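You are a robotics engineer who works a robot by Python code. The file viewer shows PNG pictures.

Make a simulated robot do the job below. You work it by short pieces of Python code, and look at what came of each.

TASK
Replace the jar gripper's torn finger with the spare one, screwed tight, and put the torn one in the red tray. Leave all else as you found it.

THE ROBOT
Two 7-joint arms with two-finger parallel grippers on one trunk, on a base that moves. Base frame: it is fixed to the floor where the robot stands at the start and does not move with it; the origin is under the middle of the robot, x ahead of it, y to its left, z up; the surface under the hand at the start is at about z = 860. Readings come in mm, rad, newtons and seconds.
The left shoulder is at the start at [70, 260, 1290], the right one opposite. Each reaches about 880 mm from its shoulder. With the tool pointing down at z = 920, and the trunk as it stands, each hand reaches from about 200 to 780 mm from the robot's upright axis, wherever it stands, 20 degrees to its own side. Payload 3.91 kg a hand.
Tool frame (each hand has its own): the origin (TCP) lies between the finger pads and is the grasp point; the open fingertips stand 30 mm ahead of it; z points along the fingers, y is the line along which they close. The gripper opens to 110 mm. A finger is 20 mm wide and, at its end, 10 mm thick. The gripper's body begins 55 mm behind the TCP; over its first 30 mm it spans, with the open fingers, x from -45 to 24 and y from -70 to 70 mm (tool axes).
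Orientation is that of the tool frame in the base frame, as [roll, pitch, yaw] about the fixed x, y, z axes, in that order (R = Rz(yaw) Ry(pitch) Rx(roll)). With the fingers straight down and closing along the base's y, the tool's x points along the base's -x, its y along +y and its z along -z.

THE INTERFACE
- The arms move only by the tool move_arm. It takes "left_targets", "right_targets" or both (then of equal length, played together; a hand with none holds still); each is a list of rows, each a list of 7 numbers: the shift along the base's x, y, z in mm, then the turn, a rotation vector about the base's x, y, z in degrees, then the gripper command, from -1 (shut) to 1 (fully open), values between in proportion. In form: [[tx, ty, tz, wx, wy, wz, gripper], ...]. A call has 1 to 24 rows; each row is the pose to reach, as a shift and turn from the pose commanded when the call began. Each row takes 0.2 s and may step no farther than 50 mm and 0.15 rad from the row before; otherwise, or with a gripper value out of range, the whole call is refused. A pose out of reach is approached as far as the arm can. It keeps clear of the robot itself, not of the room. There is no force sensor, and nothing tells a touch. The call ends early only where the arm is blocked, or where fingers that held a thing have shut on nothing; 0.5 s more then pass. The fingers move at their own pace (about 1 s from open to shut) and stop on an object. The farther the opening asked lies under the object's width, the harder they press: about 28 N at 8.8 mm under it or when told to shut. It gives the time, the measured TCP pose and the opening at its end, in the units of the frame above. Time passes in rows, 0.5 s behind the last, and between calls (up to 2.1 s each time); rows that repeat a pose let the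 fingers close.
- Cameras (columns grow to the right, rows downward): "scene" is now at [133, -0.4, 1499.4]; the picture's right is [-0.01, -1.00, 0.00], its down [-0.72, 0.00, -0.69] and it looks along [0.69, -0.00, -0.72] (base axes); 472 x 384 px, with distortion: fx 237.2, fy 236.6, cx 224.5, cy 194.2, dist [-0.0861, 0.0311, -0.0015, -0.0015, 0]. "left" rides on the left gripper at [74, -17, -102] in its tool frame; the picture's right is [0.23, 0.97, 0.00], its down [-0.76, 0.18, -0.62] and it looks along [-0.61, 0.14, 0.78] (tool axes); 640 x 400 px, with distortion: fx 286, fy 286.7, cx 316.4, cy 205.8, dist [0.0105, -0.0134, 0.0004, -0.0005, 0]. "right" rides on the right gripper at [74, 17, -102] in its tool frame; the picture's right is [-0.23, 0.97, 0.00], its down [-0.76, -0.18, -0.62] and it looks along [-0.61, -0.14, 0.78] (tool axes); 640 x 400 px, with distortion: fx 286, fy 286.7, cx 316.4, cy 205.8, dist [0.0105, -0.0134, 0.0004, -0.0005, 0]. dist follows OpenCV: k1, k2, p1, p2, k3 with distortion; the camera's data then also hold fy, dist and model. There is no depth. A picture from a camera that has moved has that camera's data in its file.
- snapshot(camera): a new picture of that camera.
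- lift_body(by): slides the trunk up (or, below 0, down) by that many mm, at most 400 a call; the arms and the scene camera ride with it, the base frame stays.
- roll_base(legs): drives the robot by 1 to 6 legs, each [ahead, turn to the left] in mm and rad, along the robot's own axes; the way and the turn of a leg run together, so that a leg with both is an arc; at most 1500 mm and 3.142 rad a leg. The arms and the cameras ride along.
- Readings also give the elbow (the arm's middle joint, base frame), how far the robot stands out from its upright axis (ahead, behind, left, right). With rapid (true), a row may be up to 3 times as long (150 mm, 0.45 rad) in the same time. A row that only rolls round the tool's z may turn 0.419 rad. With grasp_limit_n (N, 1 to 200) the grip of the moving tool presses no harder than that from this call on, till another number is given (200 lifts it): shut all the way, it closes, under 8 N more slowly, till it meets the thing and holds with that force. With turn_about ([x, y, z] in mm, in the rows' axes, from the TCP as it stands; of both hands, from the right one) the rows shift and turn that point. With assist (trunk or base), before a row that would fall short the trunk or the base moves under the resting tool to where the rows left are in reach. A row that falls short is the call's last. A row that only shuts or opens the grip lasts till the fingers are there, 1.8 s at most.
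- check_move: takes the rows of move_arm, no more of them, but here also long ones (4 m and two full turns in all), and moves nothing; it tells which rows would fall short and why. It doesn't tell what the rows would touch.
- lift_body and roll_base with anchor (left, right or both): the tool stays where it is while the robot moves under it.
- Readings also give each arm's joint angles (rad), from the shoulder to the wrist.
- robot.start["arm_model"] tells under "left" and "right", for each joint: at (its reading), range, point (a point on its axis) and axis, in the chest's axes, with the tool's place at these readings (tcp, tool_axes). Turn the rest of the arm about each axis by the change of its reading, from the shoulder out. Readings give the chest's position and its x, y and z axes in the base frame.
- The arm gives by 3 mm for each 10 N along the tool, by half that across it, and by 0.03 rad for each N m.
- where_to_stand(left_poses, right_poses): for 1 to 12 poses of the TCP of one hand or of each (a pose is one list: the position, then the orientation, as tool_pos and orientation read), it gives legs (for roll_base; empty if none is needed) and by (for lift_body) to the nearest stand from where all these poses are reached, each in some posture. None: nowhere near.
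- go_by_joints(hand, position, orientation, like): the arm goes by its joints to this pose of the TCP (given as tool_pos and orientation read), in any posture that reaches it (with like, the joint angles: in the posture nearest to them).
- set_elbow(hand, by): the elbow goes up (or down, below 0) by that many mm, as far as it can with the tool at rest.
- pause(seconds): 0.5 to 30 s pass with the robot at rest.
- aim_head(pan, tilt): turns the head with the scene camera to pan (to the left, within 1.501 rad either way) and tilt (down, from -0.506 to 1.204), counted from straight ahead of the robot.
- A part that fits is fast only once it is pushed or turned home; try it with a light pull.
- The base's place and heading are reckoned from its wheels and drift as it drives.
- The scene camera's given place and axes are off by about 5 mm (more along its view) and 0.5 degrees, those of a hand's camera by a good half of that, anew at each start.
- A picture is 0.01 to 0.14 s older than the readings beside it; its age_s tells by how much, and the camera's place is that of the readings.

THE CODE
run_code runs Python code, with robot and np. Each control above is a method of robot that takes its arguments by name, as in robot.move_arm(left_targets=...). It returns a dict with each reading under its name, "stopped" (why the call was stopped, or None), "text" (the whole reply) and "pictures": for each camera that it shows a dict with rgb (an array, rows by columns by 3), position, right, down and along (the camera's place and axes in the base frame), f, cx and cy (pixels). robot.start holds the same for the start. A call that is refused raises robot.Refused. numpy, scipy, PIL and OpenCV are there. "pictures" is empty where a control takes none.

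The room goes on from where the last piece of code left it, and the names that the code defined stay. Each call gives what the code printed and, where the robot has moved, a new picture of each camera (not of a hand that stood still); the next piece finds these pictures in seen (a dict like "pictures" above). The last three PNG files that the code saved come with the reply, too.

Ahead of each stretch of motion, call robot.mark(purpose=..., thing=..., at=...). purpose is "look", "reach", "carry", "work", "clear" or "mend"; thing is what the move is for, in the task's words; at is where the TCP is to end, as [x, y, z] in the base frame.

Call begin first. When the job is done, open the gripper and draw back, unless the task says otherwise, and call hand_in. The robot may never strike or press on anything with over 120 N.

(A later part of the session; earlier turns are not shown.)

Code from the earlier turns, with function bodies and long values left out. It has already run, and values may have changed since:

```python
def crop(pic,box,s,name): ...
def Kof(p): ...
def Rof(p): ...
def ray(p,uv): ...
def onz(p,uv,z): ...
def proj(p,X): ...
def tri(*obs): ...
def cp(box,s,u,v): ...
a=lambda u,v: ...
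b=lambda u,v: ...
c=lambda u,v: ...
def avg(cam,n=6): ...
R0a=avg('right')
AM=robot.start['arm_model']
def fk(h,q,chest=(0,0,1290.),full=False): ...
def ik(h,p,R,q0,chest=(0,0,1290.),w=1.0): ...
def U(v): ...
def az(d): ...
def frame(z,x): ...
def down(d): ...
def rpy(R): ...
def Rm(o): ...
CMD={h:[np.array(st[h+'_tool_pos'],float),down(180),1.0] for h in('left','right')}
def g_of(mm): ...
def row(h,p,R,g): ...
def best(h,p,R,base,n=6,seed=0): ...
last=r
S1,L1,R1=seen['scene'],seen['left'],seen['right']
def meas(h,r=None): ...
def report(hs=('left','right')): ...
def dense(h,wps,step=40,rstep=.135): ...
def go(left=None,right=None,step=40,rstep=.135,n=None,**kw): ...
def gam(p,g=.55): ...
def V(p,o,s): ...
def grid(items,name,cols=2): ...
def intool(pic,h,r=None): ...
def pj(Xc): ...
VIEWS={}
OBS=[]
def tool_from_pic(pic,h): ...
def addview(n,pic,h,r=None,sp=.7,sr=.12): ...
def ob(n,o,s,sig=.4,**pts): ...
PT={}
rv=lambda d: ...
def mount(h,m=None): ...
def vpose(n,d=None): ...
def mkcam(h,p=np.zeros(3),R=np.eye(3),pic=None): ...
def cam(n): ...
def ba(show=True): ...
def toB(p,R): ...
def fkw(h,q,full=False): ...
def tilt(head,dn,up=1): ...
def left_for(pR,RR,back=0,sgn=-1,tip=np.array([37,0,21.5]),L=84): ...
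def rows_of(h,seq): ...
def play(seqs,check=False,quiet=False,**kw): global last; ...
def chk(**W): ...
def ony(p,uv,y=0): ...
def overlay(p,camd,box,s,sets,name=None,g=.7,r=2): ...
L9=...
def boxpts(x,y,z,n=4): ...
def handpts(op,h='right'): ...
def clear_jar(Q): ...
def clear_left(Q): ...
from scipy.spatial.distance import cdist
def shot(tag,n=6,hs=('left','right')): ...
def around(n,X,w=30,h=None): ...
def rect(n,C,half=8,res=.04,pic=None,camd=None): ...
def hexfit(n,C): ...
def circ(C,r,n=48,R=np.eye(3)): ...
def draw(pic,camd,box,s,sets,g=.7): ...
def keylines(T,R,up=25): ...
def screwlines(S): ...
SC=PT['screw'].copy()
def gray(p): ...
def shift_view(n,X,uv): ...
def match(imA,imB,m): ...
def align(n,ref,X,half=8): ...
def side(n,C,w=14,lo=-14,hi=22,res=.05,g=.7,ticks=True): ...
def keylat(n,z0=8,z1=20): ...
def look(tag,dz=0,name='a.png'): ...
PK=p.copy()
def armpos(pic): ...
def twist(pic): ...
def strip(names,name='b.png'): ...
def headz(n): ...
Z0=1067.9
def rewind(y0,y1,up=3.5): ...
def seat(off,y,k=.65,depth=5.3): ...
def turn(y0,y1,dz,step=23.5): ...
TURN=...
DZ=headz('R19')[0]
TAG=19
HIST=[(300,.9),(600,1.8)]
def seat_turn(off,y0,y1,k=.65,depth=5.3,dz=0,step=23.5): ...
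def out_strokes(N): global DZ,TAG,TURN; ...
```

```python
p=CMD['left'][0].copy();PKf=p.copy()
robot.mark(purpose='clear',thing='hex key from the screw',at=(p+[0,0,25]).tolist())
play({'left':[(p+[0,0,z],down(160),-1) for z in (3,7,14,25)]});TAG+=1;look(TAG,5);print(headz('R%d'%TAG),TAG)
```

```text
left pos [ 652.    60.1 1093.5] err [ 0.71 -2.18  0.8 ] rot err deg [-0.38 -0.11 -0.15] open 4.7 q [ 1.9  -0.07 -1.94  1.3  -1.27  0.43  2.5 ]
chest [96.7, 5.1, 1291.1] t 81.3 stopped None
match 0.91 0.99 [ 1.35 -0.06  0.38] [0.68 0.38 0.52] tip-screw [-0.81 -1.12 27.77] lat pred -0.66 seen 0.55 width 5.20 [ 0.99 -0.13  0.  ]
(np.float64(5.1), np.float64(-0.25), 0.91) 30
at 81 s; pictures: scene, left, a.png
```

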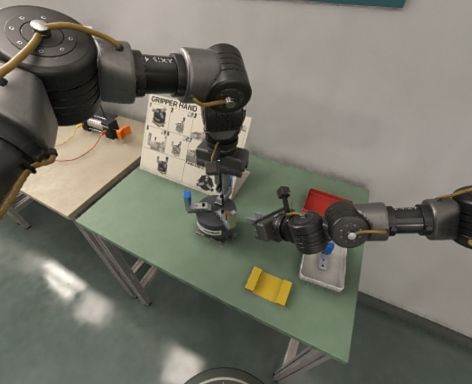

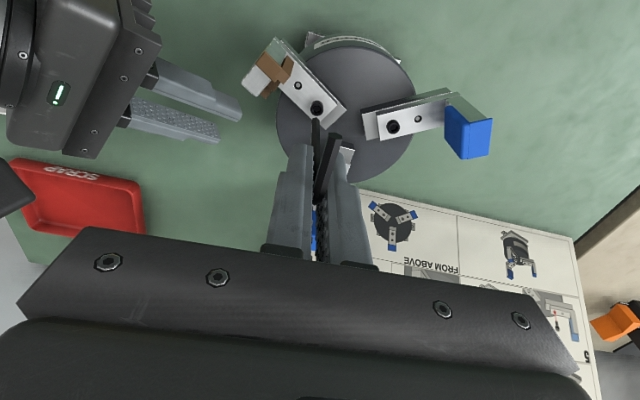

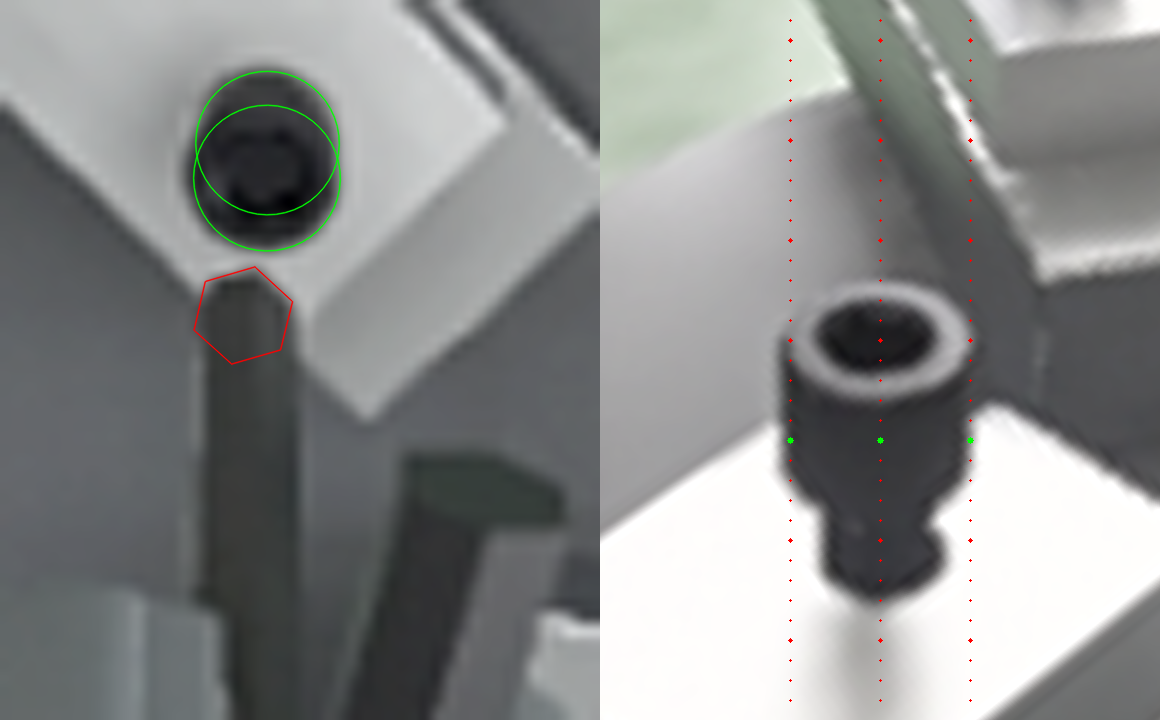

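```python
PIN=PT['pin'].copy();ER=U((SC-PIN)*[1,1,0]);print(np.degrees(np.arctan2(ER[1],ER[0])),np.linalg.norm((SC-PIN)[:2]),np.degrees(np.arctan2(*(PT['j2']-PT['j1'])[1::-1]))-90)
FA=38.4;ER=az(FA);ET=az(FA+90)
for k in('pin','c1','c2','j1','j2','t1','t2'): print(k,np.array([ER,ET,[0,0,1]])@(PT[k]-SC))
JC=SC+ER*36;UP=SC-ER*46
Qr=np.vstack([handpts(44)@down(y).T+np.r_[c_[:2],z] for c_,y in((SC,68),(SC,38),(UP,38)) for z in (1000,1030,1060,1090)])
HL=np.vstack([handpts(5,'left'),[[0,0,z] for z in (45,60,75,86)],[[33,0,-3]]]);cL,RcL=mount('left');ql=np.array(last['left_joint angles']);rng=np.random.default_rng(2);cands=[]
TG=PIN+ER*5+[0,0,-6]
for i in range(30000):
    a_,el,D=rng.uniform(112,145),rng.uniform(14,28),rng.uniform(140,230)
    cpos=TG+D*(az(a_)*np.cos(np.radians(el))+[0,0,np.sin(np.radians(el))])
    w=np.r_[rng.normal(0,35,2),rng.normal(0,35)];R=rv(w)@down(150);p=cpos-R@cL;Xc=(TG-cpos)@(R@RcL)
    if Xc[2]<50: continue
    u,v=pj(Xc)
    if not(110<u<530 and 75<v<(165+.15*(u-100)) and abs(u-318)>95): continue
    Q=HL@R.T+p
    if Q[:,2].min()<890: continue
    cj=clear_jar(Q)
    if cj>20:
        cr_=cdist(Q,Qr).min()
        if cr_>30: cands.append((D,a_,el,*w,u,v,cj,cr_,p,R))
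cands.sort(key=lambda t:t[0]+.4*np.linalg.norm(t[3:6]));print(len(cands));good=[]
for c_ in cands[:50]:
    q,e=ik('left',*toB(c_[10],c_[11]),ql);lo,hi=np.array(AM['left']['range']).T
    if e<1: good.append(c_);print(len(good)-1,np.array(c_[:10]).round(),c_[10].round(),q,np.min(np.minimum(q-lo,hi-q)).round(2),proj(mkcam('left',c_[10],c_[11]),PT['h1']).round())
```

```text
38.51311660412103 19.783652278731054 37.996201403449646
pin [-19.78  -0.04  -5.93]
c1 [ 10.88 -11.14  -5.93]
c2 [10.84 10.86 -5.53]
j1 [ 21.59 -11.93 -13.85]
j2 [ 21.75  11.81 -13.74]
t1 [-51.34 -10.1   41.59]
t2 [-40.6   -9.65  41.49]
13
0 [203. 112.  26. -22. -28.  42. 202.  86.  36.  31.] [ 688.  240. 1010.] [ 1.67  0.59 -1.95  1.85 -0.8  -0.46  2.83] 0.17 [-9.25e+07 -1.11e+08]
1 [208. 126.  25.  -5.  58.  57. 433. 206.  35.  62.] [491. 191. 939.] [ 1.36  0.42 -1.82  1.37 -1.33  0.84  2.93] 0.07 [-95. -25.]
2 [224. 141.  16. -39.  -7.  41. 147. 137.  25.  33.] [575. 168. 958.] [ 1.42  0.71 -1.86  2.04 -0.56 -0.33  2.78] 0.22 [  51. -178.]
3 [223. 140.  19. -38. -10.  47. 132.  86.  25.  42.] [583. 182. 967.] [ 1.45  0.73 -1.86  2.06 -0.59 -0.4   2.89] 0.11 [ 102. -155.]
4 [224. 143.  23. -39.   1.  56. 139. 104.  38.  42.] [565. 169. 965.] [ 1.08  0.72 -1.28  2.04 -0.99 -0.33  3.  ] 0.0 [ 113. -221.]
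5 [221. 140.  20. -66.  22.  62. 216. 137.  26.  44.] [562. 134. 961.] [ 1.07  0.81 -1.66  1.92 -0.2   0.08  2.99] 0.01 [326. -73.]
6 [217. 140.  25. -67.  42.  71. 194. 175.  38.  39.] [544. 109. 970.] [ 0.46  0.53 -0.58  1.82 -1.03  0.11  3.  ] 0.0 [335.  28.]
at 81 s; pictures: none, as the robot has not moved
```

```python
rng=np.random.default_rng(3);cands=[]
for i in range(40000):
    a_,el,D=rng.uniform(115,150),rng.uniform(14,26),rng.uniform(140,215)
    cpos=TG+D*(az(a_)*np.cos(np.radians(el))+[0,0,np.sin(np.radians(el))])
    hd,dn,ro=rng.uniform(-120,0),rng.uniform(5,60),rng.uniform(-180,180)
    R=tilt(hd,dn)@rv([0,0,ro]);p=cpos-R@cL;Xc=(TG-cpos)@(R@RcL)
    if Xc[2]<80: continue
    u,v=pj(Xc)
    if not(110<u<530 and 75<v<(170+.15*(u-100)) and abs(u-318)>95): continue
    Q=HL@R.T+p
    if Q[:,2].min()<890: continue
    cj=clear_jar(Q)
    if cj>20:
        cr_=cdist(Q,Qr).min()
        if cr_>28: cands.append((D,a_,el,hd,dn,ro,u,v,cj,cr_,p,R))
cands.sort(key=lambda t:t[0]);print(len(cands));good=[]
for c_ in cands[:45]:
    q,e=ik('left',*toB(c_[10],c_[11]),np.r_[1.4,.6,-1.8,1.9,-.5,0,np.clip(np.radians(((60-c_[5])+180)%360-180),-2.8,2.8)]);lo,hi=np.array(AM['left']['range']).T
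    if e<1: good.append(c_);print(len(good)-1,np.array(c_[:10]).round(),c_[10].round(),q,np.min(np.minimum(q-lo,hi-q)).round(2),proj(mkcam('left',c_[10],c_[11]),PT['h1']).round())
```

```text
35
0 [173. 140.  23. -73.  11.  16. 148.  90.  34.  31.] [550.  78. 941.] [ 1.17  0.62 -2.14  1.82  0.43  0.12 -2.4 ] 0.43 [377.  56.]
1 [191. 148.  23. -71.  17.  37. 163. 139.  32.  32.] [548.  85. 948.] [ 1.22  0.65 -2.11  1.91  0.3   0.   -2.74] 0.26 [376.   1.]
2 [192. 147.  24. -69.  10.  12. 119. 101.  53.  43.] [525.  67. 954.] [ 1.07  0.65 -2.04  1.95  0.42 -0.   -2.43] 0.53 [369.  81.]
3 [193. 124.  25. -88.   9.   4. 124.  81.  47.  46.] [536. 110. 962.] [ 1.3   0.64 -2.23  1.73  0.41  0.51 -2.12] 0.33 [298.  70.]
4 [193. 139.  23. -84.  15.  38. 157. 167.  27.  35.] [549.  94. 953.] [ 1.32  0.61 -2.22  1.77  0.32  0.33 -2.71] 0.29 [325.  37.]
5 [198. 116.  14. -54.  40. -88. 446.  82.  24.  31.] [547. 111. 963.] [ 1.38  0.65 -2.    2.16 -0.19 -0.58 -0.13] 0.35 [362. 195.]
6 [199. 147.  23. -76.  32.  56. 155. 150.  32.  37.] [553. 112. 945.] [ 1.43  0.64 -2.17  1.93  0.02  0.   -2.95] 0.05 [285. -94.]
7 [200. 142.  24. -81.  19.  39. 151. 156.  38.  42.] [542.  98. 952.] [ 1.32  0.65 -2.17  1.86  0.22  0.2  -2.75] 0.25 [324.   9.]
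8 [201. 145.  26. -78.  14.  37. 167. 179.  36.  32.] [540.  84. 965.] [ 1.26  0.66 -2.12  1.88  0.29  0.18 -2.74] 0.27 [346.  46.]
9 [203. 138.  23. -81.  22.  44. 166. 136.  29.  46.] [552. 115. 950.] [ 1.37  0.66 -2.2   1.84  0.2   0.22 -2.81] 0.19 [321. -19.]
10 [204. 140.  25. -81.  10.  34. 172. 178.  37.  32.] [541.  91. 968.] [ 1.25  0.66 -2.14  1.82  0.36  0.31 -2.68] 0.32 [343.  70.]
11 [204. 133.  22. -96.  25.  44. 116. 163.  23.  48.] [545. 125. 942.] [ 1.5   0.56 -2.38  1.71  0.22  0.49 -2.82] 0.18 [244.   4.]
12 [205. 136.  20. -90.  31.  51. 115. 153.  26.  50.] [549. 130. 935.] [ 1.51  0.58 -2.34  1.78  0.11  0.34 -2.94] 0.06 [233. -41.]
13 [205. 139.  22. -81.  30.  55. 160. 133.  25.  43.] [558. 129. 947.] [ 1.46  0.65 -2.23  1.86  0.06  0.16 -2.96] 0.05 [280. -74.]
14 [206. 123.  23. -93.   7.  17. 136. 122.  31.  52.] [541. 122. 961.] [ 1.33  0.61 -2.31  1.64  0.5   0.65 -2.29] 0.26 [289.  79.]
15 [208. 142.  26. -70.  45.  77. 179. 112.  23.  30.] [576. 148. 965.] [ 1.78  0.48 -2.56  1.98  0.12 -0.11 -3.  ] 0.0 [ 202. -199.]
16 [208. 145.  23. -74.  30.  41. 125.  95.  49.  57.] [533. 120. 941.] [ 1.34  0.72 -2.12  1.99  0.04 -0.04 -2.75] 0.25 [321. -86.]
17 [209. 147.  23. -74.  38.  65. 159. 146.  38.  38.] [552. 125. 951.] [ 1.54  0.62 -2.28  1.98  0.01 -0.09 -3.  ] 0.0 [ 248. -133.]
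18 [209. 145.  20. -79.  31.  49. 115. 134.  47.  56.] [536. 119. 935.] [ 1.39  0.67 -2.18  1.93  0.05  0.06 -2.91] 0.1 [276. -78.]
19 [210. 125.  22. -82.  25.  51. 205.  83.  23.  53.] [586. 154. 952.] [ 1.48  0.66 -2.31  1.73  0.22  0.35 -2.87] 0.13 [319. -67.]
20 [211. 136.  22. -81.  19.  57. 216. 162.  21.  33.] [565. 120. 963.] [ 1.4   0.65 -2.25  1.8   0.29  0.29 -3.  ] 0.0 [332.  -5.]
21 [211. 134.  24. -83.  11.  16. 129. 109.  59.  55.] [524. 109. 961.] [ 1.24  0.71 -2.15  1.85  0.32  0.34 -2.41] 0.42 [319.  64.]
22 [211. 124.  14. -38.  40. -76. 451. 103.  28.  40.] [541. 116. 955.] [ 1.29  0.62 -1.98  2.23 -0.15 -0.93 -0.22] 0.28 [371. 238.]
23 [213. 130.  23. -83.  11.  21. 161. 111.  45.  48.] [539. 121. 960.] [ 1.27  0.7  -2.19  1.79  0.36  0.4  -2.45] 0.38 [329.  58.]
24 [213. 141.  22.  -2.  26. -10. 506.  84.  22.  66.] [547. 147. 940.] [ 1.16  0.37 -1.95  2.18 -0.76 -1.76 -0.37] 0.25 [638. 315.]
25 [213. 126.  16. -43.  42. -87. 444.  89.  32.  32.] [532. 107. 970.] [ 1.33  0.61 -1.92  2.26 -0.34 -0.88  0.09] 0.25 [349. 221.]
26 [213. 142.  24. -65.   9.  26. 204. 125.  26.  29.] [540.  99. 967.] [ 1.08  0.73 -2.01  1.97  0.42  0.01 -2.64] 0.36 [406.  65.]
27 [214. 149.  23. -72.  34.  58. 153. 143.  43.  47.] [539. 119. 950.] [ 1.39  0.7  -2.1   2.02 -0.05 -0.13 -2.98] 0.03 [ 283. -112.]
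28 [214. 132.  26. -82.  13.  36. 202. 148.  28.  31.] [554. 119. 971.] [ 1.32  0.69 -2.18  1.8   0.31  0.36 -2.69] 0.32 [344.  43.]
29 [214. 141.  19. -82.  27.  58. 157. 162.  37.  53.] [546. 123. 944.] [ 1.49  0.6  -2.39  1.86  0.27  0.2  -3.  ] 0.0 [277. -36.]
30 [214. 132.  22. -86.  10.  45. 204. 177.  22.  34.] [555. 116. 968.] [ 1.32  0.64 -2.23  1.72  0.4   0.48 -2.81] 0.2 [335.  61.]
31 [215. 144.  21. -79.  26.  56. 166. 162.  43.  49.] [543. 116. 951.] [ 1.42  0.67 -2.24  1.92  0.16  0.11 -3.  ] 0.0 [295. -40.]
at 81 s; pictures: none, as the robot has not moved
```

```python
WP=np.array([578,172,964.]);WR=rv([-39,-8,38])@down(150)
print(proj(mkcam('left',WP,WR),[TG,SC,UP+[0,0,40]]))
wl=[([625,85,1118],down(160),-1),([570,175,1075],rv([-20,-4,24])@down(150),-1),(WP,WR,-1)]
YS=55
wr=[([640,-70,1010],tilt(45,60),g_of(24)),([645,-40,1055],down(YS),g_of(24)),([652,55,1058],down(YS),g_of(24)),([SC[0]-.5,SC[1],1030],down(YS),g_of(24))]
def pathcheck(wl,wr,op=26,extra=None,N=13):
    at=dense('right',wr or [tuple(CMD['right'])])[0];al=dense('left',wl or [tuple(CMD['left'])])[0]
    for u in np.linspace(0,1,N):
        p,R,g=at(u);H_=handpts(op) if extra is None else np.vstack([handpts(op),extra]);Q=H_@R.T+p;p2,R2_,g=al(u);Q2=HL@R2_.T+p2
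        print(round(u,2),p.round(),p2.round(),'jarR',round(clear_jar(Q)),'jarL',round(clear_jar(Q2)),'hands',round(cdist(Q,Q2).min()),'minz',round(Q[:,2].min()),round(Q2[:,2].min()))
pathcheck(wl,wr);print(dense('right',wr)[1],dense('left',wl)[1],chk(right=wr,left=wl))
```

```text
[[156.25 135.55]
 [151.83 163.23]
 [ 32.52 122.16]]
0.0 [652. -38. 960.] [ 651.   62. 1093.] jarR 25 jarL 25 hands 66 minz 933 1007
0.08 [649. -46. 973.] [ 636.   75. 1107.] jarR 35 jarL 31 hands 67 minz 945 1021
0.17 [646. -55. 986.] [ 622.   89. 1116.] jarR 41 jarL 40 hands 72 minz 957 1030
0.25 [643. -63. 999.] [ 612.  107. 1108.] jarR 48 jarL 41 hands 85 minz 969 1022
0.33 [ 640.  -69. 1012.] [ 601.  124. 1099.] jarR 54 jarL 38 hands 101 minz 981 1014
0.42 [ 641.  -62. 1022.] [ 591.  141. 1091.] jarR 48 jarL 40 hands 105 minz 990 1007
0.5 [ 642.  -56. 1031.] [ 580.  158. 1083.] jarR 43 jarL 48 hands 109 minz 999 1000
0.58 [ 643.  -49. 1041.] [ 570.  175. 1074.] jarR 38 jarL 57 hands 115 minz 1009 994
0.67 [ 645.  -43. 1051.] [ 572.  174. 1052.] jarR 35 jarL 50 hands 106 minz 1020 974
0.75 [ 646.  -21. 1056.] [ 573.  174. 1030.] jarR 20 jarL 43 hands 91 minz 1026 954
0.83 [ 649.   14. 1057.] [ 575.  173. 1008.] jarR 0 jarL 37 hands 70 minz 1027 935
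0.92 [ 652.   49. 1058.] [576. 173. 986.] jarR 8 jarL 31 hands 53 minz 1028 916
1.0 [ 653.   62. 1030.] [578. 172. 964.] jarR 17 jarL 24 hands 44 minz 1000 897
11 8 every row is in reach
at 81 s; pictures: scene
```

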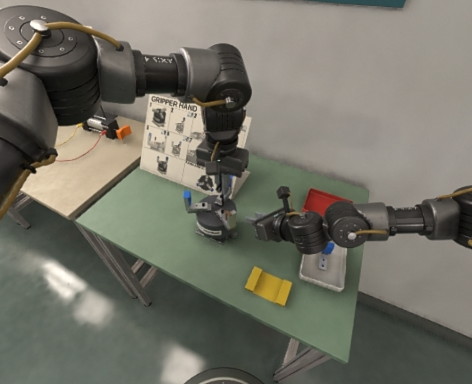

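```python
wr=[([655,-65,1005],tilt(45,60),g_of(24)),([678,-30,1050],down(YS),g_of(24)),([672,45,1055],down(YS),g_of(24)),([SC[0]-.5,SC[1],1030],down(YS),g_of(24))]
pathcheck(wl,wr,N=9)
robot.mark(purpose='reach',thing='screw',at=[653,62,1030])
if go(right=wr,left=wl,step=28,check=True):
    go(right=wr,left=wl,step=28);shot(31)
    bl=around('L31',SC-ER*15,90,70);br=around('R31',SC,70,60);print(bl,br)
    crop(gam(L31,.7),bl,7,'a.png');crop(gam(R31,.7),br,8,'b.png')
```

```text
0.0 [652. -38. 960.] [ 651.   62. 1093.] jarR 25 jarL 25 hands 66 minz 933 1007
0.12 [653. -48. 977.] [ 629.   82. 1114.] jarR 34 jarL 35 hands 69 minz 948 1028
0.25 [654. -59. 994.] [ 612.  107. 1108.] jarR 45 jarL 41 hands 86 minz 964 1022
0.38 [ 658.  -61. 1010.] [ 596.  132. 1095.] jarR 51 jarL 38 hands 102 minz 979 1011
0.5 [ 665.  -50. 1024.] [ 580.  158. 1083.] jarR 46 jarL 48 hands 105 minz 993 1000
0.62 [ 672.  -39. 1038.] [ 571.  175. 1063.] jarR 41 jarL 53 hands 109 minz 1007 984
0.75 [ 677.  -21. 1051.] [ 573.  174. 1030.] jarR 36 jarL 43 hands 97 minz 1021 954
0.88 [ 673.   30. 1054.] [576. 173. 997.] jarR 16 jarL 34 hands 65 minz 1024 925
1.0 [ 653.   62. 1030.] [578. 172. 964.] jarR 17 jarL 24 hands 44 minz 1000 897
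12 rows: every row is in reach
left pos [579.1 170.4 961.3] err [ 1.1 -1.6 -2.7] rot err deg [-0.2   0.32  0.05] open 4.7 q [ 1.4   0.72 -1.81  2.02 -0.59 -0.3   2.71]
right pos [ 650.3   59.6 1028.4] err [-2.76 -2.06 -1.6 ] rot err deg [ 0.02  0.03 -0.05] open 23.9 q [ 1.78 -0.08 -1.96  1.29 -1.23  0.32 -1.05]
chest [97.8, 3.9, 1290.0] t 84.4 stopped None
(48, 74, 228, 214) (248, 72, 388, 192)
at 84 s; pictures: scene, right, left, a.png, b.png
```

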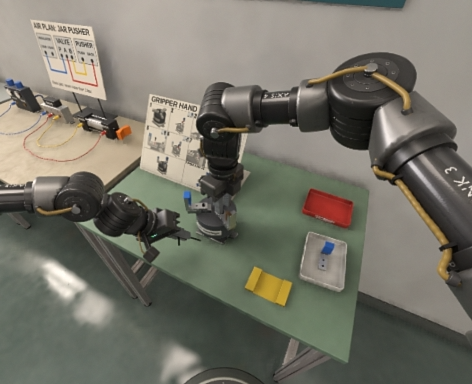

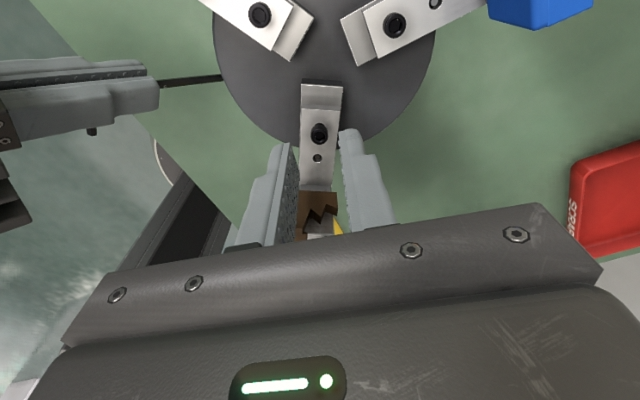

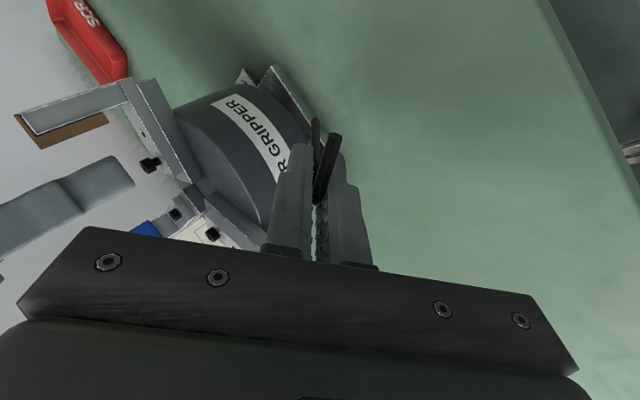

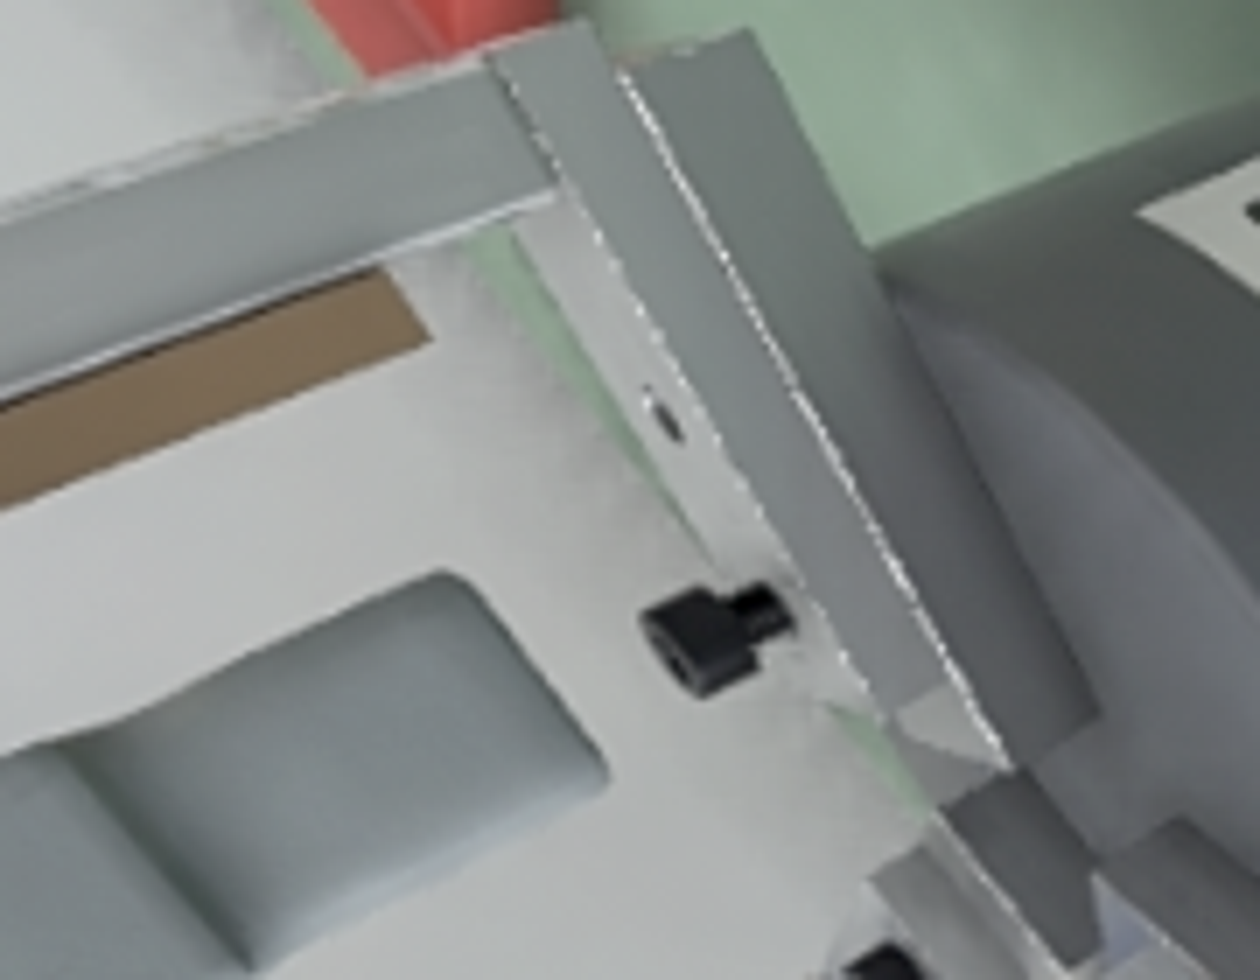

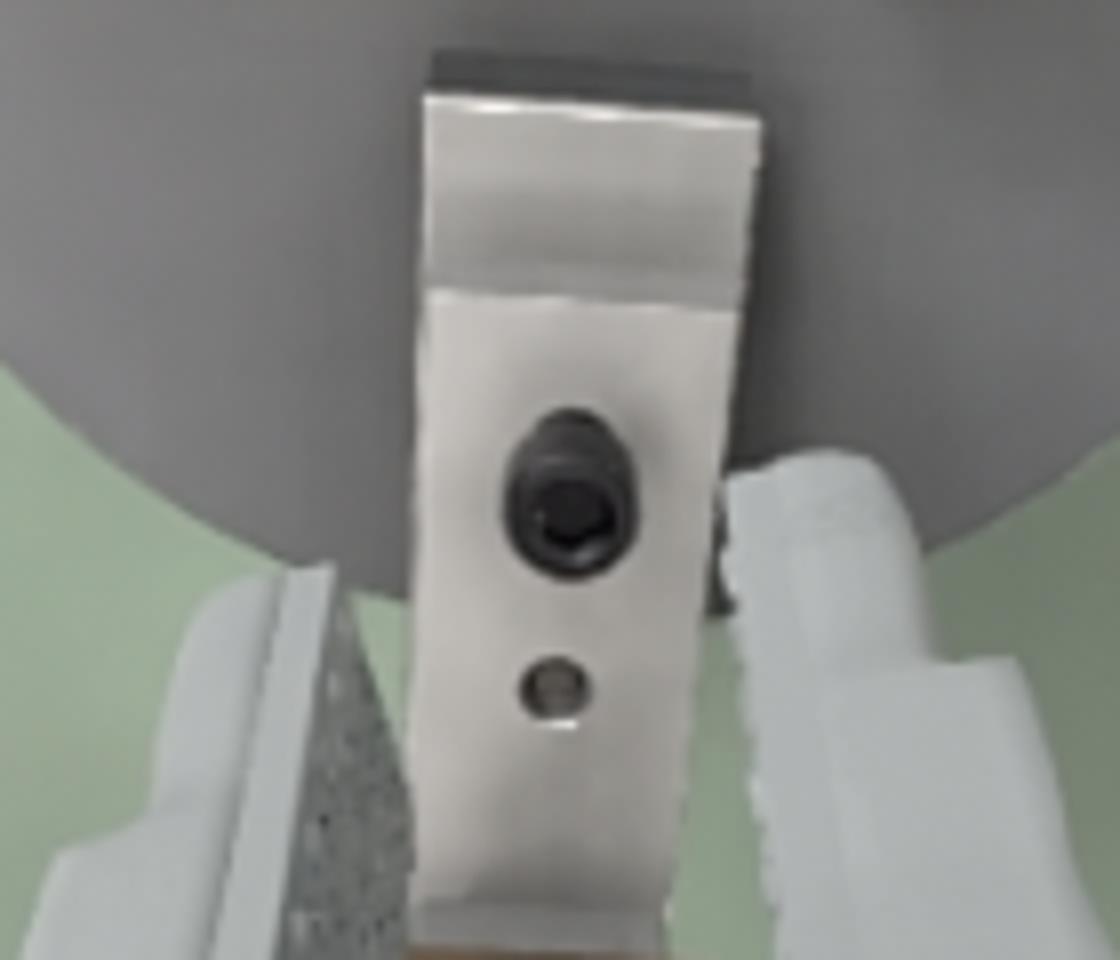

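```python
ob('L31',(48,74),7,.5,pin=(664,415),c2=(884,719),c1=(828,706),j2=(1008,771),s5=(671,657),lab2=(1137,212))
ob('R31',(248,72),8,.5,pin=(556,691),c2=(429,292),c1=(737,310),j2=(425,96),j1=(762,119),s5=(571,513))
ba(show=['screw','pin','c1','c2','j1','j2','s5']);SC=PT['screw'].copy();PIN=PT['pin'].copy();cl=mkcam('left');cr=mkcam('right')
pR,RR=vpose('R31');print(pR,RR.T@(PT['s5']-pR))
p=CMD['right'][0]+(PT['s5']+[0,0,23.2]-pR);print(p)
robot.mark(purpose='reach',thing='screw',at=p.tolist())
go(right=[(p,down(YS),g_of(18))],step=8);shot(32)
for n,ref in(('L32','L31'),('R32','R31')): VIEWS[n]['d']=VIEWS[ref]['d'].copy()
print(align('R32','R31',PIN));pR,RR=vpose('R32');print(pR,RR.T@(PT['s5']-pR))
grid([(gam(L32,.7),(100,115,200,215),6),(gam(R32,.7),(270,100,370,200),6)],'a.png')
```

```text
rms 0.73 L [ 2.41  0.59  2.31  0.02 -0.23 -0.11] [0.41 0.45 0.4  0.13 0.13 0.12] R [-0.32 -0.83 -2.38  0.25 -0.41 -0.15] [0.49 0.48 0.42 0.14 0.17 0.14]
bad [('L6', 'c1', [1.1, -0.2]), ('L31', 'c1', [-4.0, -2.2])] tool [ 0.5 -1.4  0.2  0.2 -0.1 -0.8 -0.2  1.3  0.6 -1.2  1.   1.8 -1.3 -0.8 -0.1 -0.6 -0.3  0.7  0.6 -0.8 -0.3  0.4  1.5 -1.  -0.8 -0.7 -0.8  0.5]
R0 [ 0.4   0.26  0.16 -0.   -0.03 -0.18]
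R1 [ 1.42  0.61  0.08  0.05 -0.06  0.04]
R2 [-0.1  -0.21  0.24 -0.   -0.01  0.04]
R3 [ 0.15  0.27 -0.33 -0.01  0.01 -0.03]
L0 [ 2.1  -0.27  0.02  0.01 -0.03 -0.11]
L6 [ 0.13  0.12 -0.39 -0.01  0.03  0.05]
R6 [ 1.21 -0.56  0.15 -0.01 -0.03 -0.06]
L10 [-0.36 -0.02  0.08 -0.01  0.    0.01]
R10 [-0.73 -0.69 -0.16 -0.01  0.01  0.02]
L11 [ 0.19  1.12  0.37  0.04 -0.01  0.01]
R11 [-0.8  -0.43 -0.36 -0.02 -0.02  0.04]
L31 [ 0.13 -0.    0.3  -0.01 -0.03 -0.03]
R31 [-0.1   0.41 -0.12  0.02  0.    0.02]
screw [653.58  61.61 980.13] [0.35 0.4  0.48]
pin [638.04  49.14 974.34] [0.33 0.35 0.46]
c1 [669.13  60.   973.95] [0.35 0.39 0.47]
c2 [655.38  76.9  974.48] [0.36 0.37 0.47]
j1 [677.93  65.69 966.26] [0.35 0.38 0.48]
j2 [663.28  84.29 966.46] [0.35 0.37 0.47]
s5 [653.41  61.49 985.17] [0.44 0.43 0.56]
[ 650.68   59.92 1029.26] [ 2.94  1.39 44.08]
[ 655.79   63.23 1009.11]
right pos [ 655.4   62.6 1008.7] err [-0.39 -0.63 -0.41] rot err deg [-0.01  0.19 -0.05] open 17.4 q [ 1.74 -0.1  -1.99  1.24 -1.21  0.3  -1.07]
chest [97.9, 4.2, 1290.0] t 85.4 stopped None
0.93
[ 656.36   62.48 1009.05] [-2.44 -1.77 23.89]
at 85 s; pictures: scene, right, a.png
```

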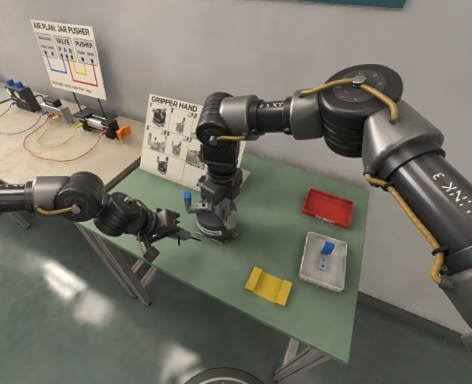

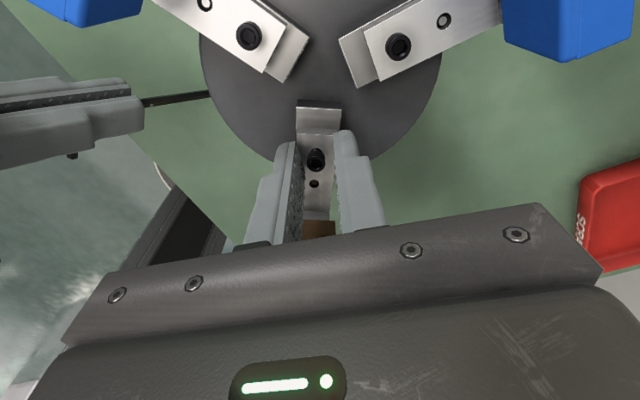

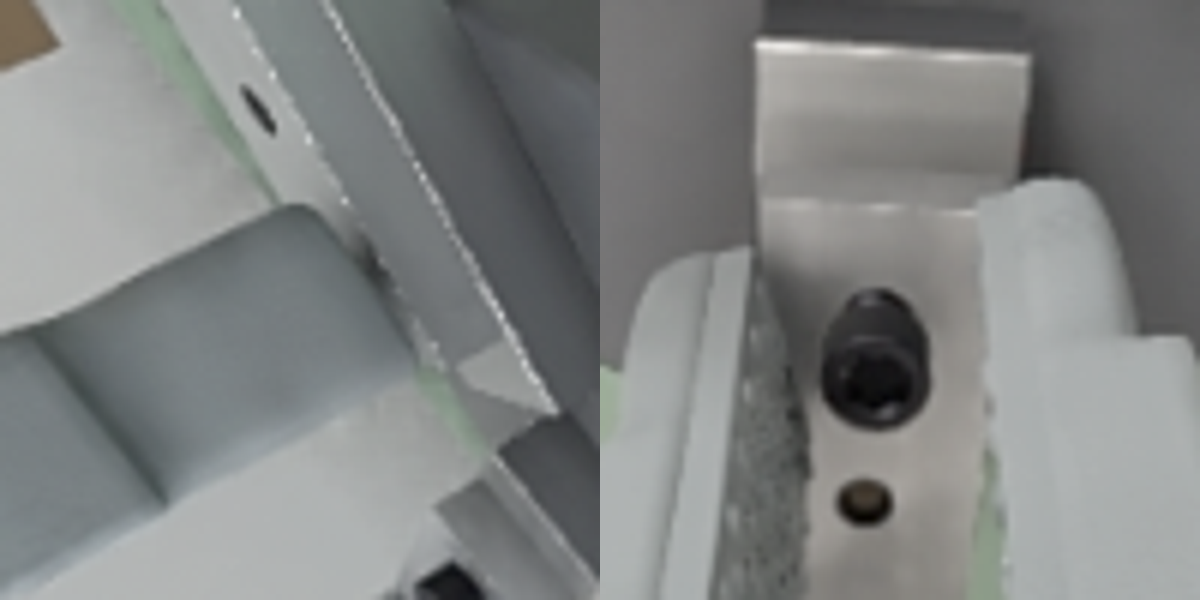

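```python
OBS[:]=[o for o in OBS if not(o[0]=='L31' and o[1]=='c1')]
p=CMD['right'][0]+[-2.5,-.8,-.9]
robot.mark(purpose='reach',thing='screw',at=p.tolist())
play({'right':[(p,down(YS),g_of(18)),(p,down(YS),-1)]});shot(33)
for n,ref in(('L33','L31'),('R33','R31')): VIEWS[n]['d']=VIEWS[ref]['d'].copy()
if 6<last['right_opening']<10:
    robot.mark(purpose='carry',thing='screw',at=(p+[0,0,24]).tolist())
    play({'right':[(p+[0,0,z],down(YS),-1) for z in (2,5,10,24)]});shot(34)
    for n,ref in(('L34','L31'),('R34','R31')): VIEWS[n]['d']=VIEWS[ref]['d'].copy()
    grid([(gam(L33,.7),(90,115,190,215),6),(gam(R33,.7),(270,100,370,200),6),(gam(L34,.7),(90,115,190,215),6),(gam(R34,.7),(270,100,370,200),6)],'a.png')
```

```text
right pos [ 652.7   61.2 1008.6] err [-0.59 -1.23  0.39] rot err deg [-0.07  0.09 -0.17] open 8.6 q [ 1.74 -0.09 -1.98  1.26 -1.21  0.29 -1.06]
chest [98.0, 4.1, 1290.0] t 86.1 stopped None
right pos [ 652.7   62.1 1032.1] err [-0.59 -0.33 -0.11] rot err deg [-0.01  0.19 -0.05] open 8.7 q [ 1.78 -0.09 -1.96  1.26 -1.24  0.33 -1.06]
chest [98.0, 4.1, 1290.0] t 87.5 stopped None
at 87 s; pictures: scene, right, a.png
```

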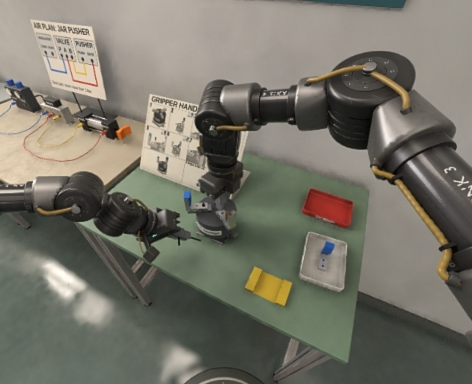

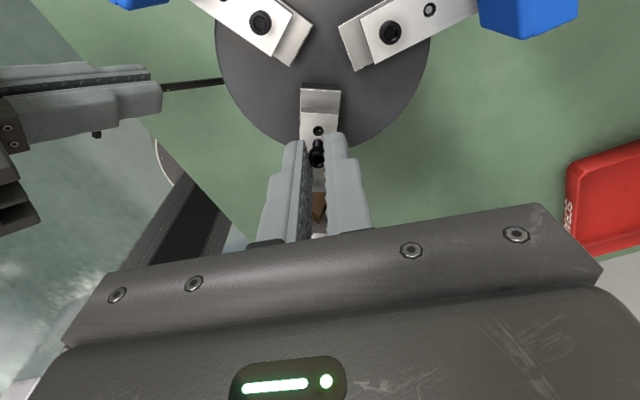

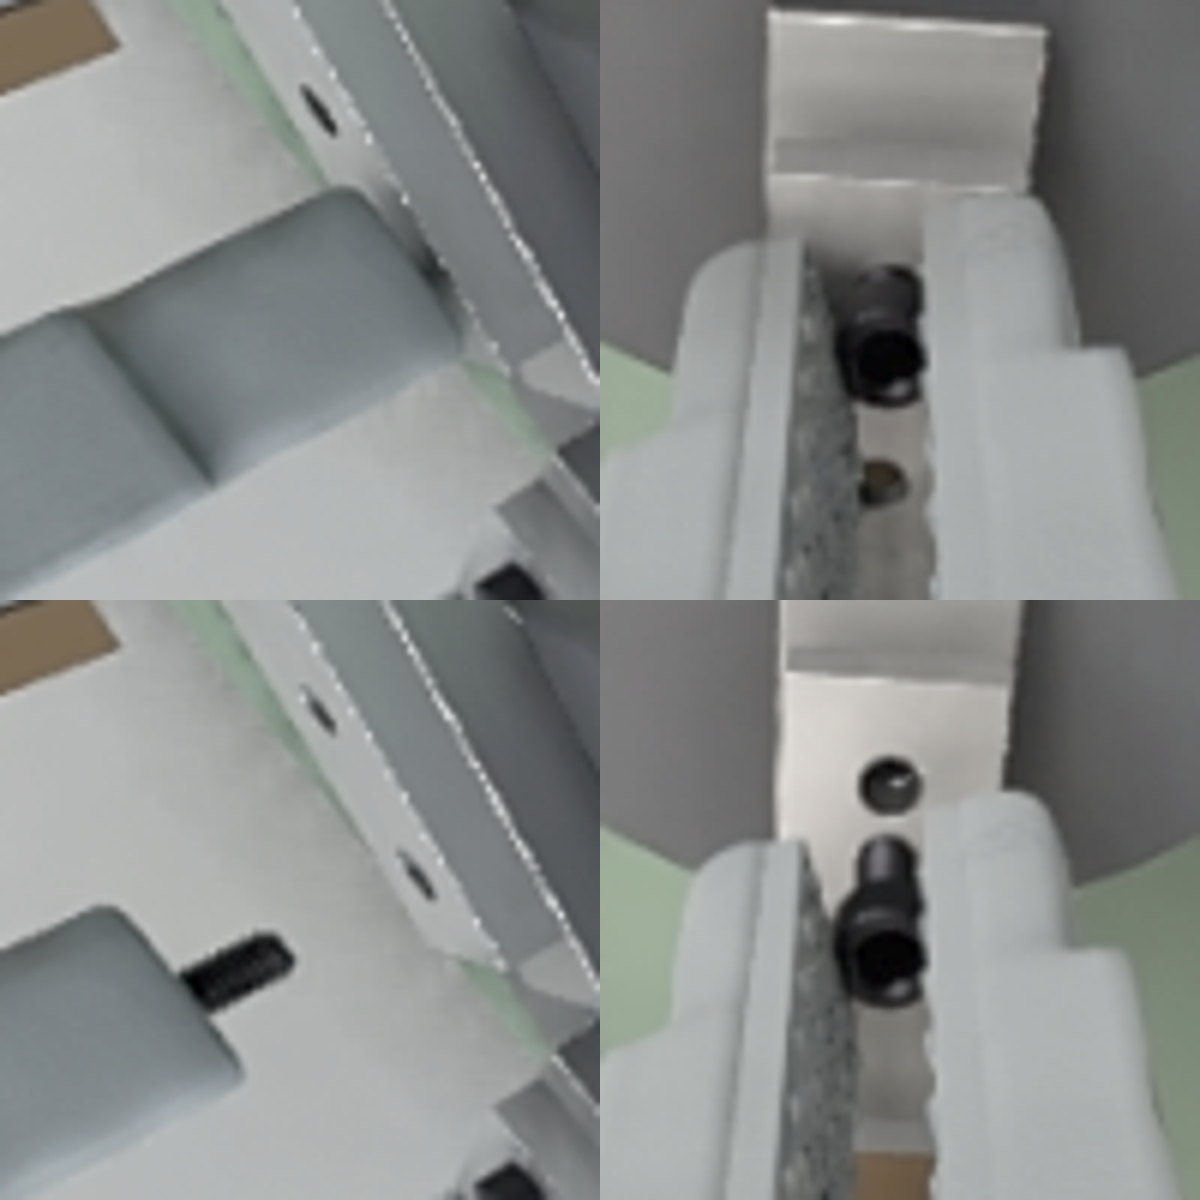

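```python
print(align('R34','R31',PT['c2']*.5+PT['c1']*.5,9) if 0 else '')
H0=np.r_[SC[:2],PIN[2]]
shift_view('R34',H0,cp((270,100),6,290,186));shift_view('L34',H0,cp((90,115),6,418,273))
T,e=tri((cam('R34'),cp((270,100),6,288,258)),(cam('L34'),cp((90,115),6,284,347)));pR,RR=vpose('R34');STIP=RR.T@(T-pR);print('screw tip in tool',STIP,e,'top',onz(cr,cp((270,100),6,287,359),23.3))
H1=PT['h1'].copy();print(H1,PT['h2'])
p=H1+[0,0,42.5+28]
wr=[([660,55,1062],down(YS),-1),([675,0,1064],down(YS),-1),([590,-190,1000],down(YS),-1),(p+[0,0,14],down(YS),-1),(p,down(YS),-1)]
robot.mark(purpose='carry',thing='screw',at=p.tolist())
if go(right=wr,step=28,check=True):
    go(right=wr,step=28);shot(35);br=around('R35',H1+az(-17)*15,80,65);print(br);crop(gam(R35,.8),br,7.5,'a.png')
    grid([(R1,(190,105,240,170),10),(R0a,(250,165,300,230),10)],'b.png')
```

```text
screw tip in tool [ 0.6  -0.02 41.75] [0.14, 0.14] top [ 0.33 -0.13 23.3 ]
[ 566.56 -238.22  870.73] [ 586.14 -244.19  870.64]
14 rows: every row is in reach
right pos [ 566.9 -237.9  941.5] err [0.34 0.32 0.27] rot err deg [-0.01  0.19 -0.05] open 8.5 q [ 1.71  0.7  -2.13  2.05 -1.1  -0.11 -1.15]
chest [98.4, 6.7, 1289.8] t 90.7 stopped None
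(258, 45, 418, 175)
at 91 s; pictures: scene, right, a.png, b.png
```

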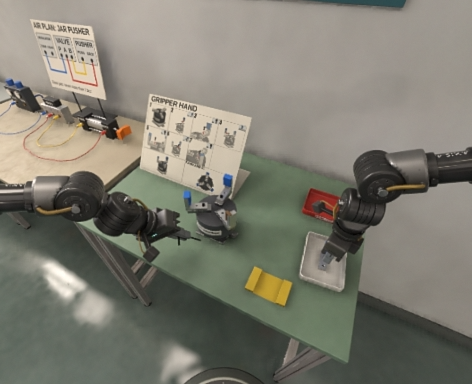

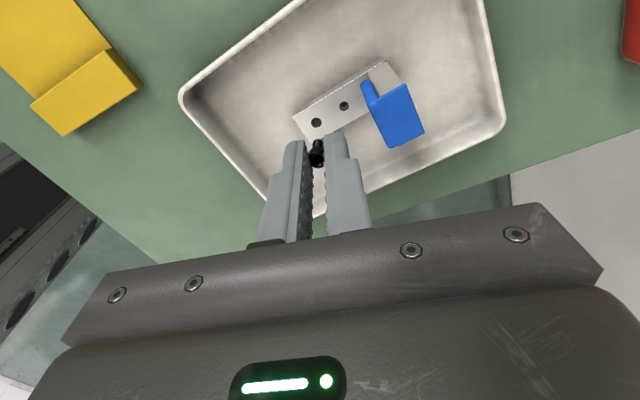

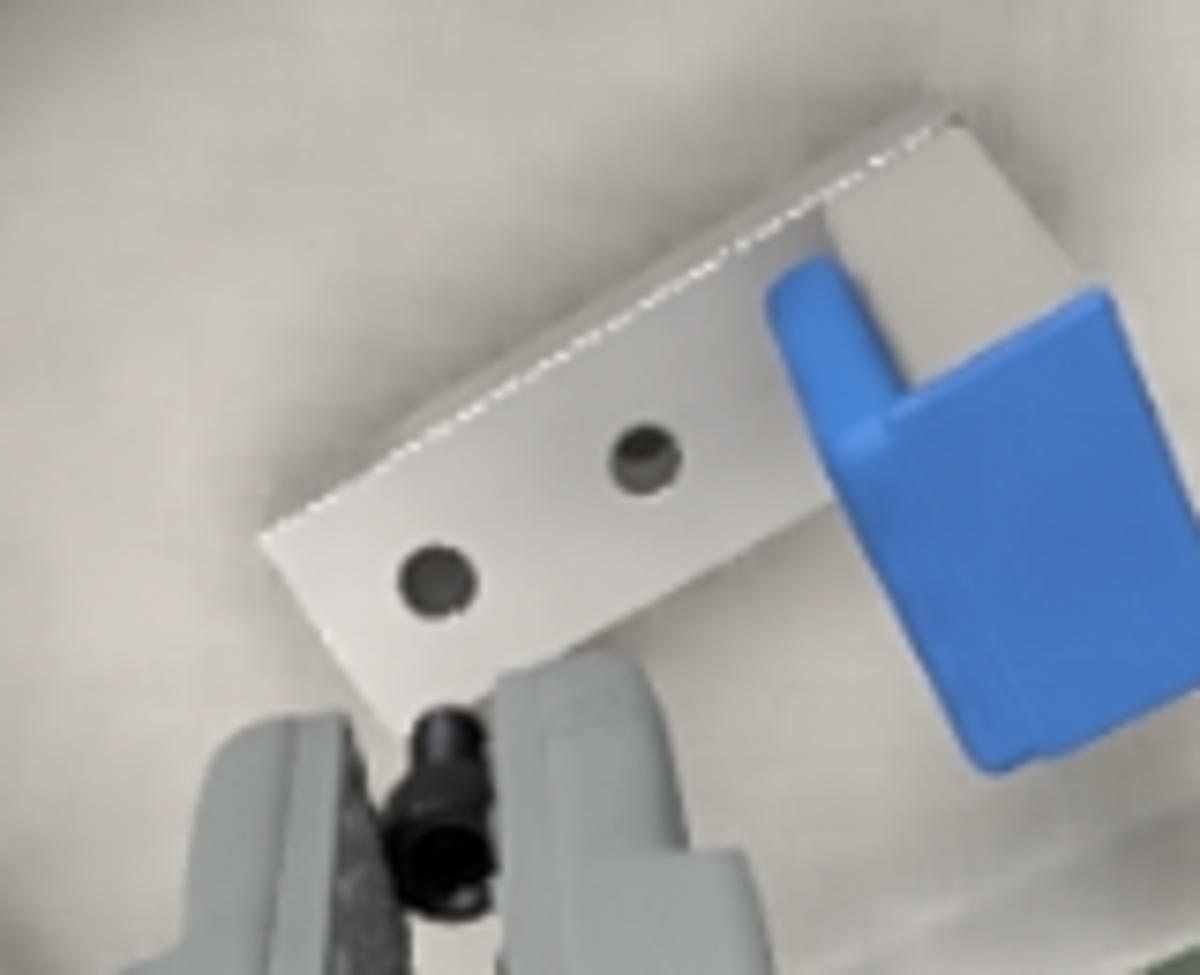

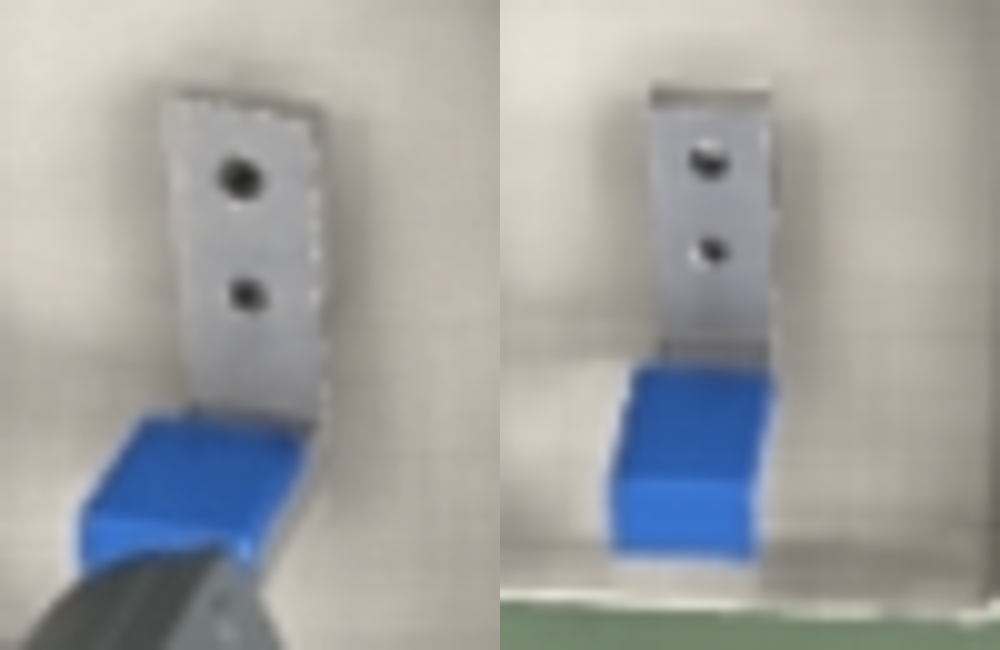

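```python
ob('R35',(258,45),7.5,.4,h1=(437,581),h2=(646,459),f2=(955,115))
ob('R2',(430,110),5,.8,f2=(747,399));ob('R1',(190,105),10,.4,h1=(241,177),h2=(248,295))
ba(show=['h1','h2','f2','r2b']);cr=mkcam('right');cl=mkcam('left')
for z in (866,868,870,872):
    a1,a2=onz(cam('R35'),cp((258,45),7.5,437,581),z),onz(cam('R35'),cp((258,45),7.5,646,459),z);print(z,a1,np.linalg.norm(a1-a2),np.linalg.norm(onz(cam('R35'),cp((258,45),7.5,256,540),z)-onz(cam('R35'),cp((258,45),7.5,955,115),z)))
grid([(R35,(20,35,150,145),6),(L9,(370,10,500,120),6)],'a.png');crop(L9,(270,65,340,130),12,'b.png')
```

```text
rms 0.52 L [ 2.38  0.5   2.31 -0.   -0.23 -0.13] [0.41 0.44 0.39 0.13 0.13 0.12] R [-0.34 -0.89 -2.4   0.22 -0.41 -0.14] [0.49 0.46 0.42 0.14 0.16 0.13]
bad [] tool [ 0.5 -1.3  0.2  0.3 -0.1 -0.9 -0.3  1.2  0.6 -1.2  1.   1.8 -1.3 -0.9 -0.1 -0.6 -0.3  0.7  0.6 -0.8 -0.3  0.4  1.6 -1.  -0.8 -0.7 -0.8  0.5]
R0 [ 0.68  0.31  0.04  0.01 -0.02 -0.14]
R1 [ 1.5   0.69  0.02  0.06 -0.06  0.06]
R2 [-0.21 -0.07  0.23  0.   -0.    0.02]
R3 [ 0.06  0.4  -0.24 -0.01  0.01 -0.03]
L0 [ 2.14 -0.45  0.04  0.01 -0.03 -0.13]
L6 [ 0.14  0.04 -0.39 -0.01  0.03  0.03]
R6 [ 1.27 -0.58  0.18 -0.01 -0.03 -0.06]
L10 [-0.39 -0.05  0.08 -0.01  0.    0.01]
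R10 [-0.77 -0.67 -0.2  -0.01  0.01  0.02]
L11 [ 0.21  1.08  0.36  0.04 -0.01  0.01]
R11 [-0.83 -0.4  -0.39 -0.02 -0.02  0.04]
L31 [ 0.11  0.1   0.3  -0.01 -0.01  0.01]
R31 [-0.13  0.36 -0.11  0.02 -0.    0.  ]
R35 [ 0.21 -0.22  0.07 -0.01 -0.01  0.  ]
r2b [ 518.24 -121.95  868.05] [0.45 0.7  1.08]
h1 [ 566.37 -237.38  871.25] [0.57 0.8  1.29]
h2 [ 585.6  -243.11  871.42] [0.57 0.87 1.41]
f2 [ 618.94 -241.96  871.15] [0.61 0.95 1.61]
866 [ 564.71 -238.81  866.  ] 20.641537447764325 64.66270805012583
868 [ 565.35 -238.26  868.  ] 20.412675095225076 63.94576244840597
870 [ 565.98 -237.7   870.  ] 20.183812742685927 63.228816846686215
872 [ 566.61 -237.15  872.  ] 19.954950390146678 62.51187124496634
at 91 s; pictures: a.png, b.png
```

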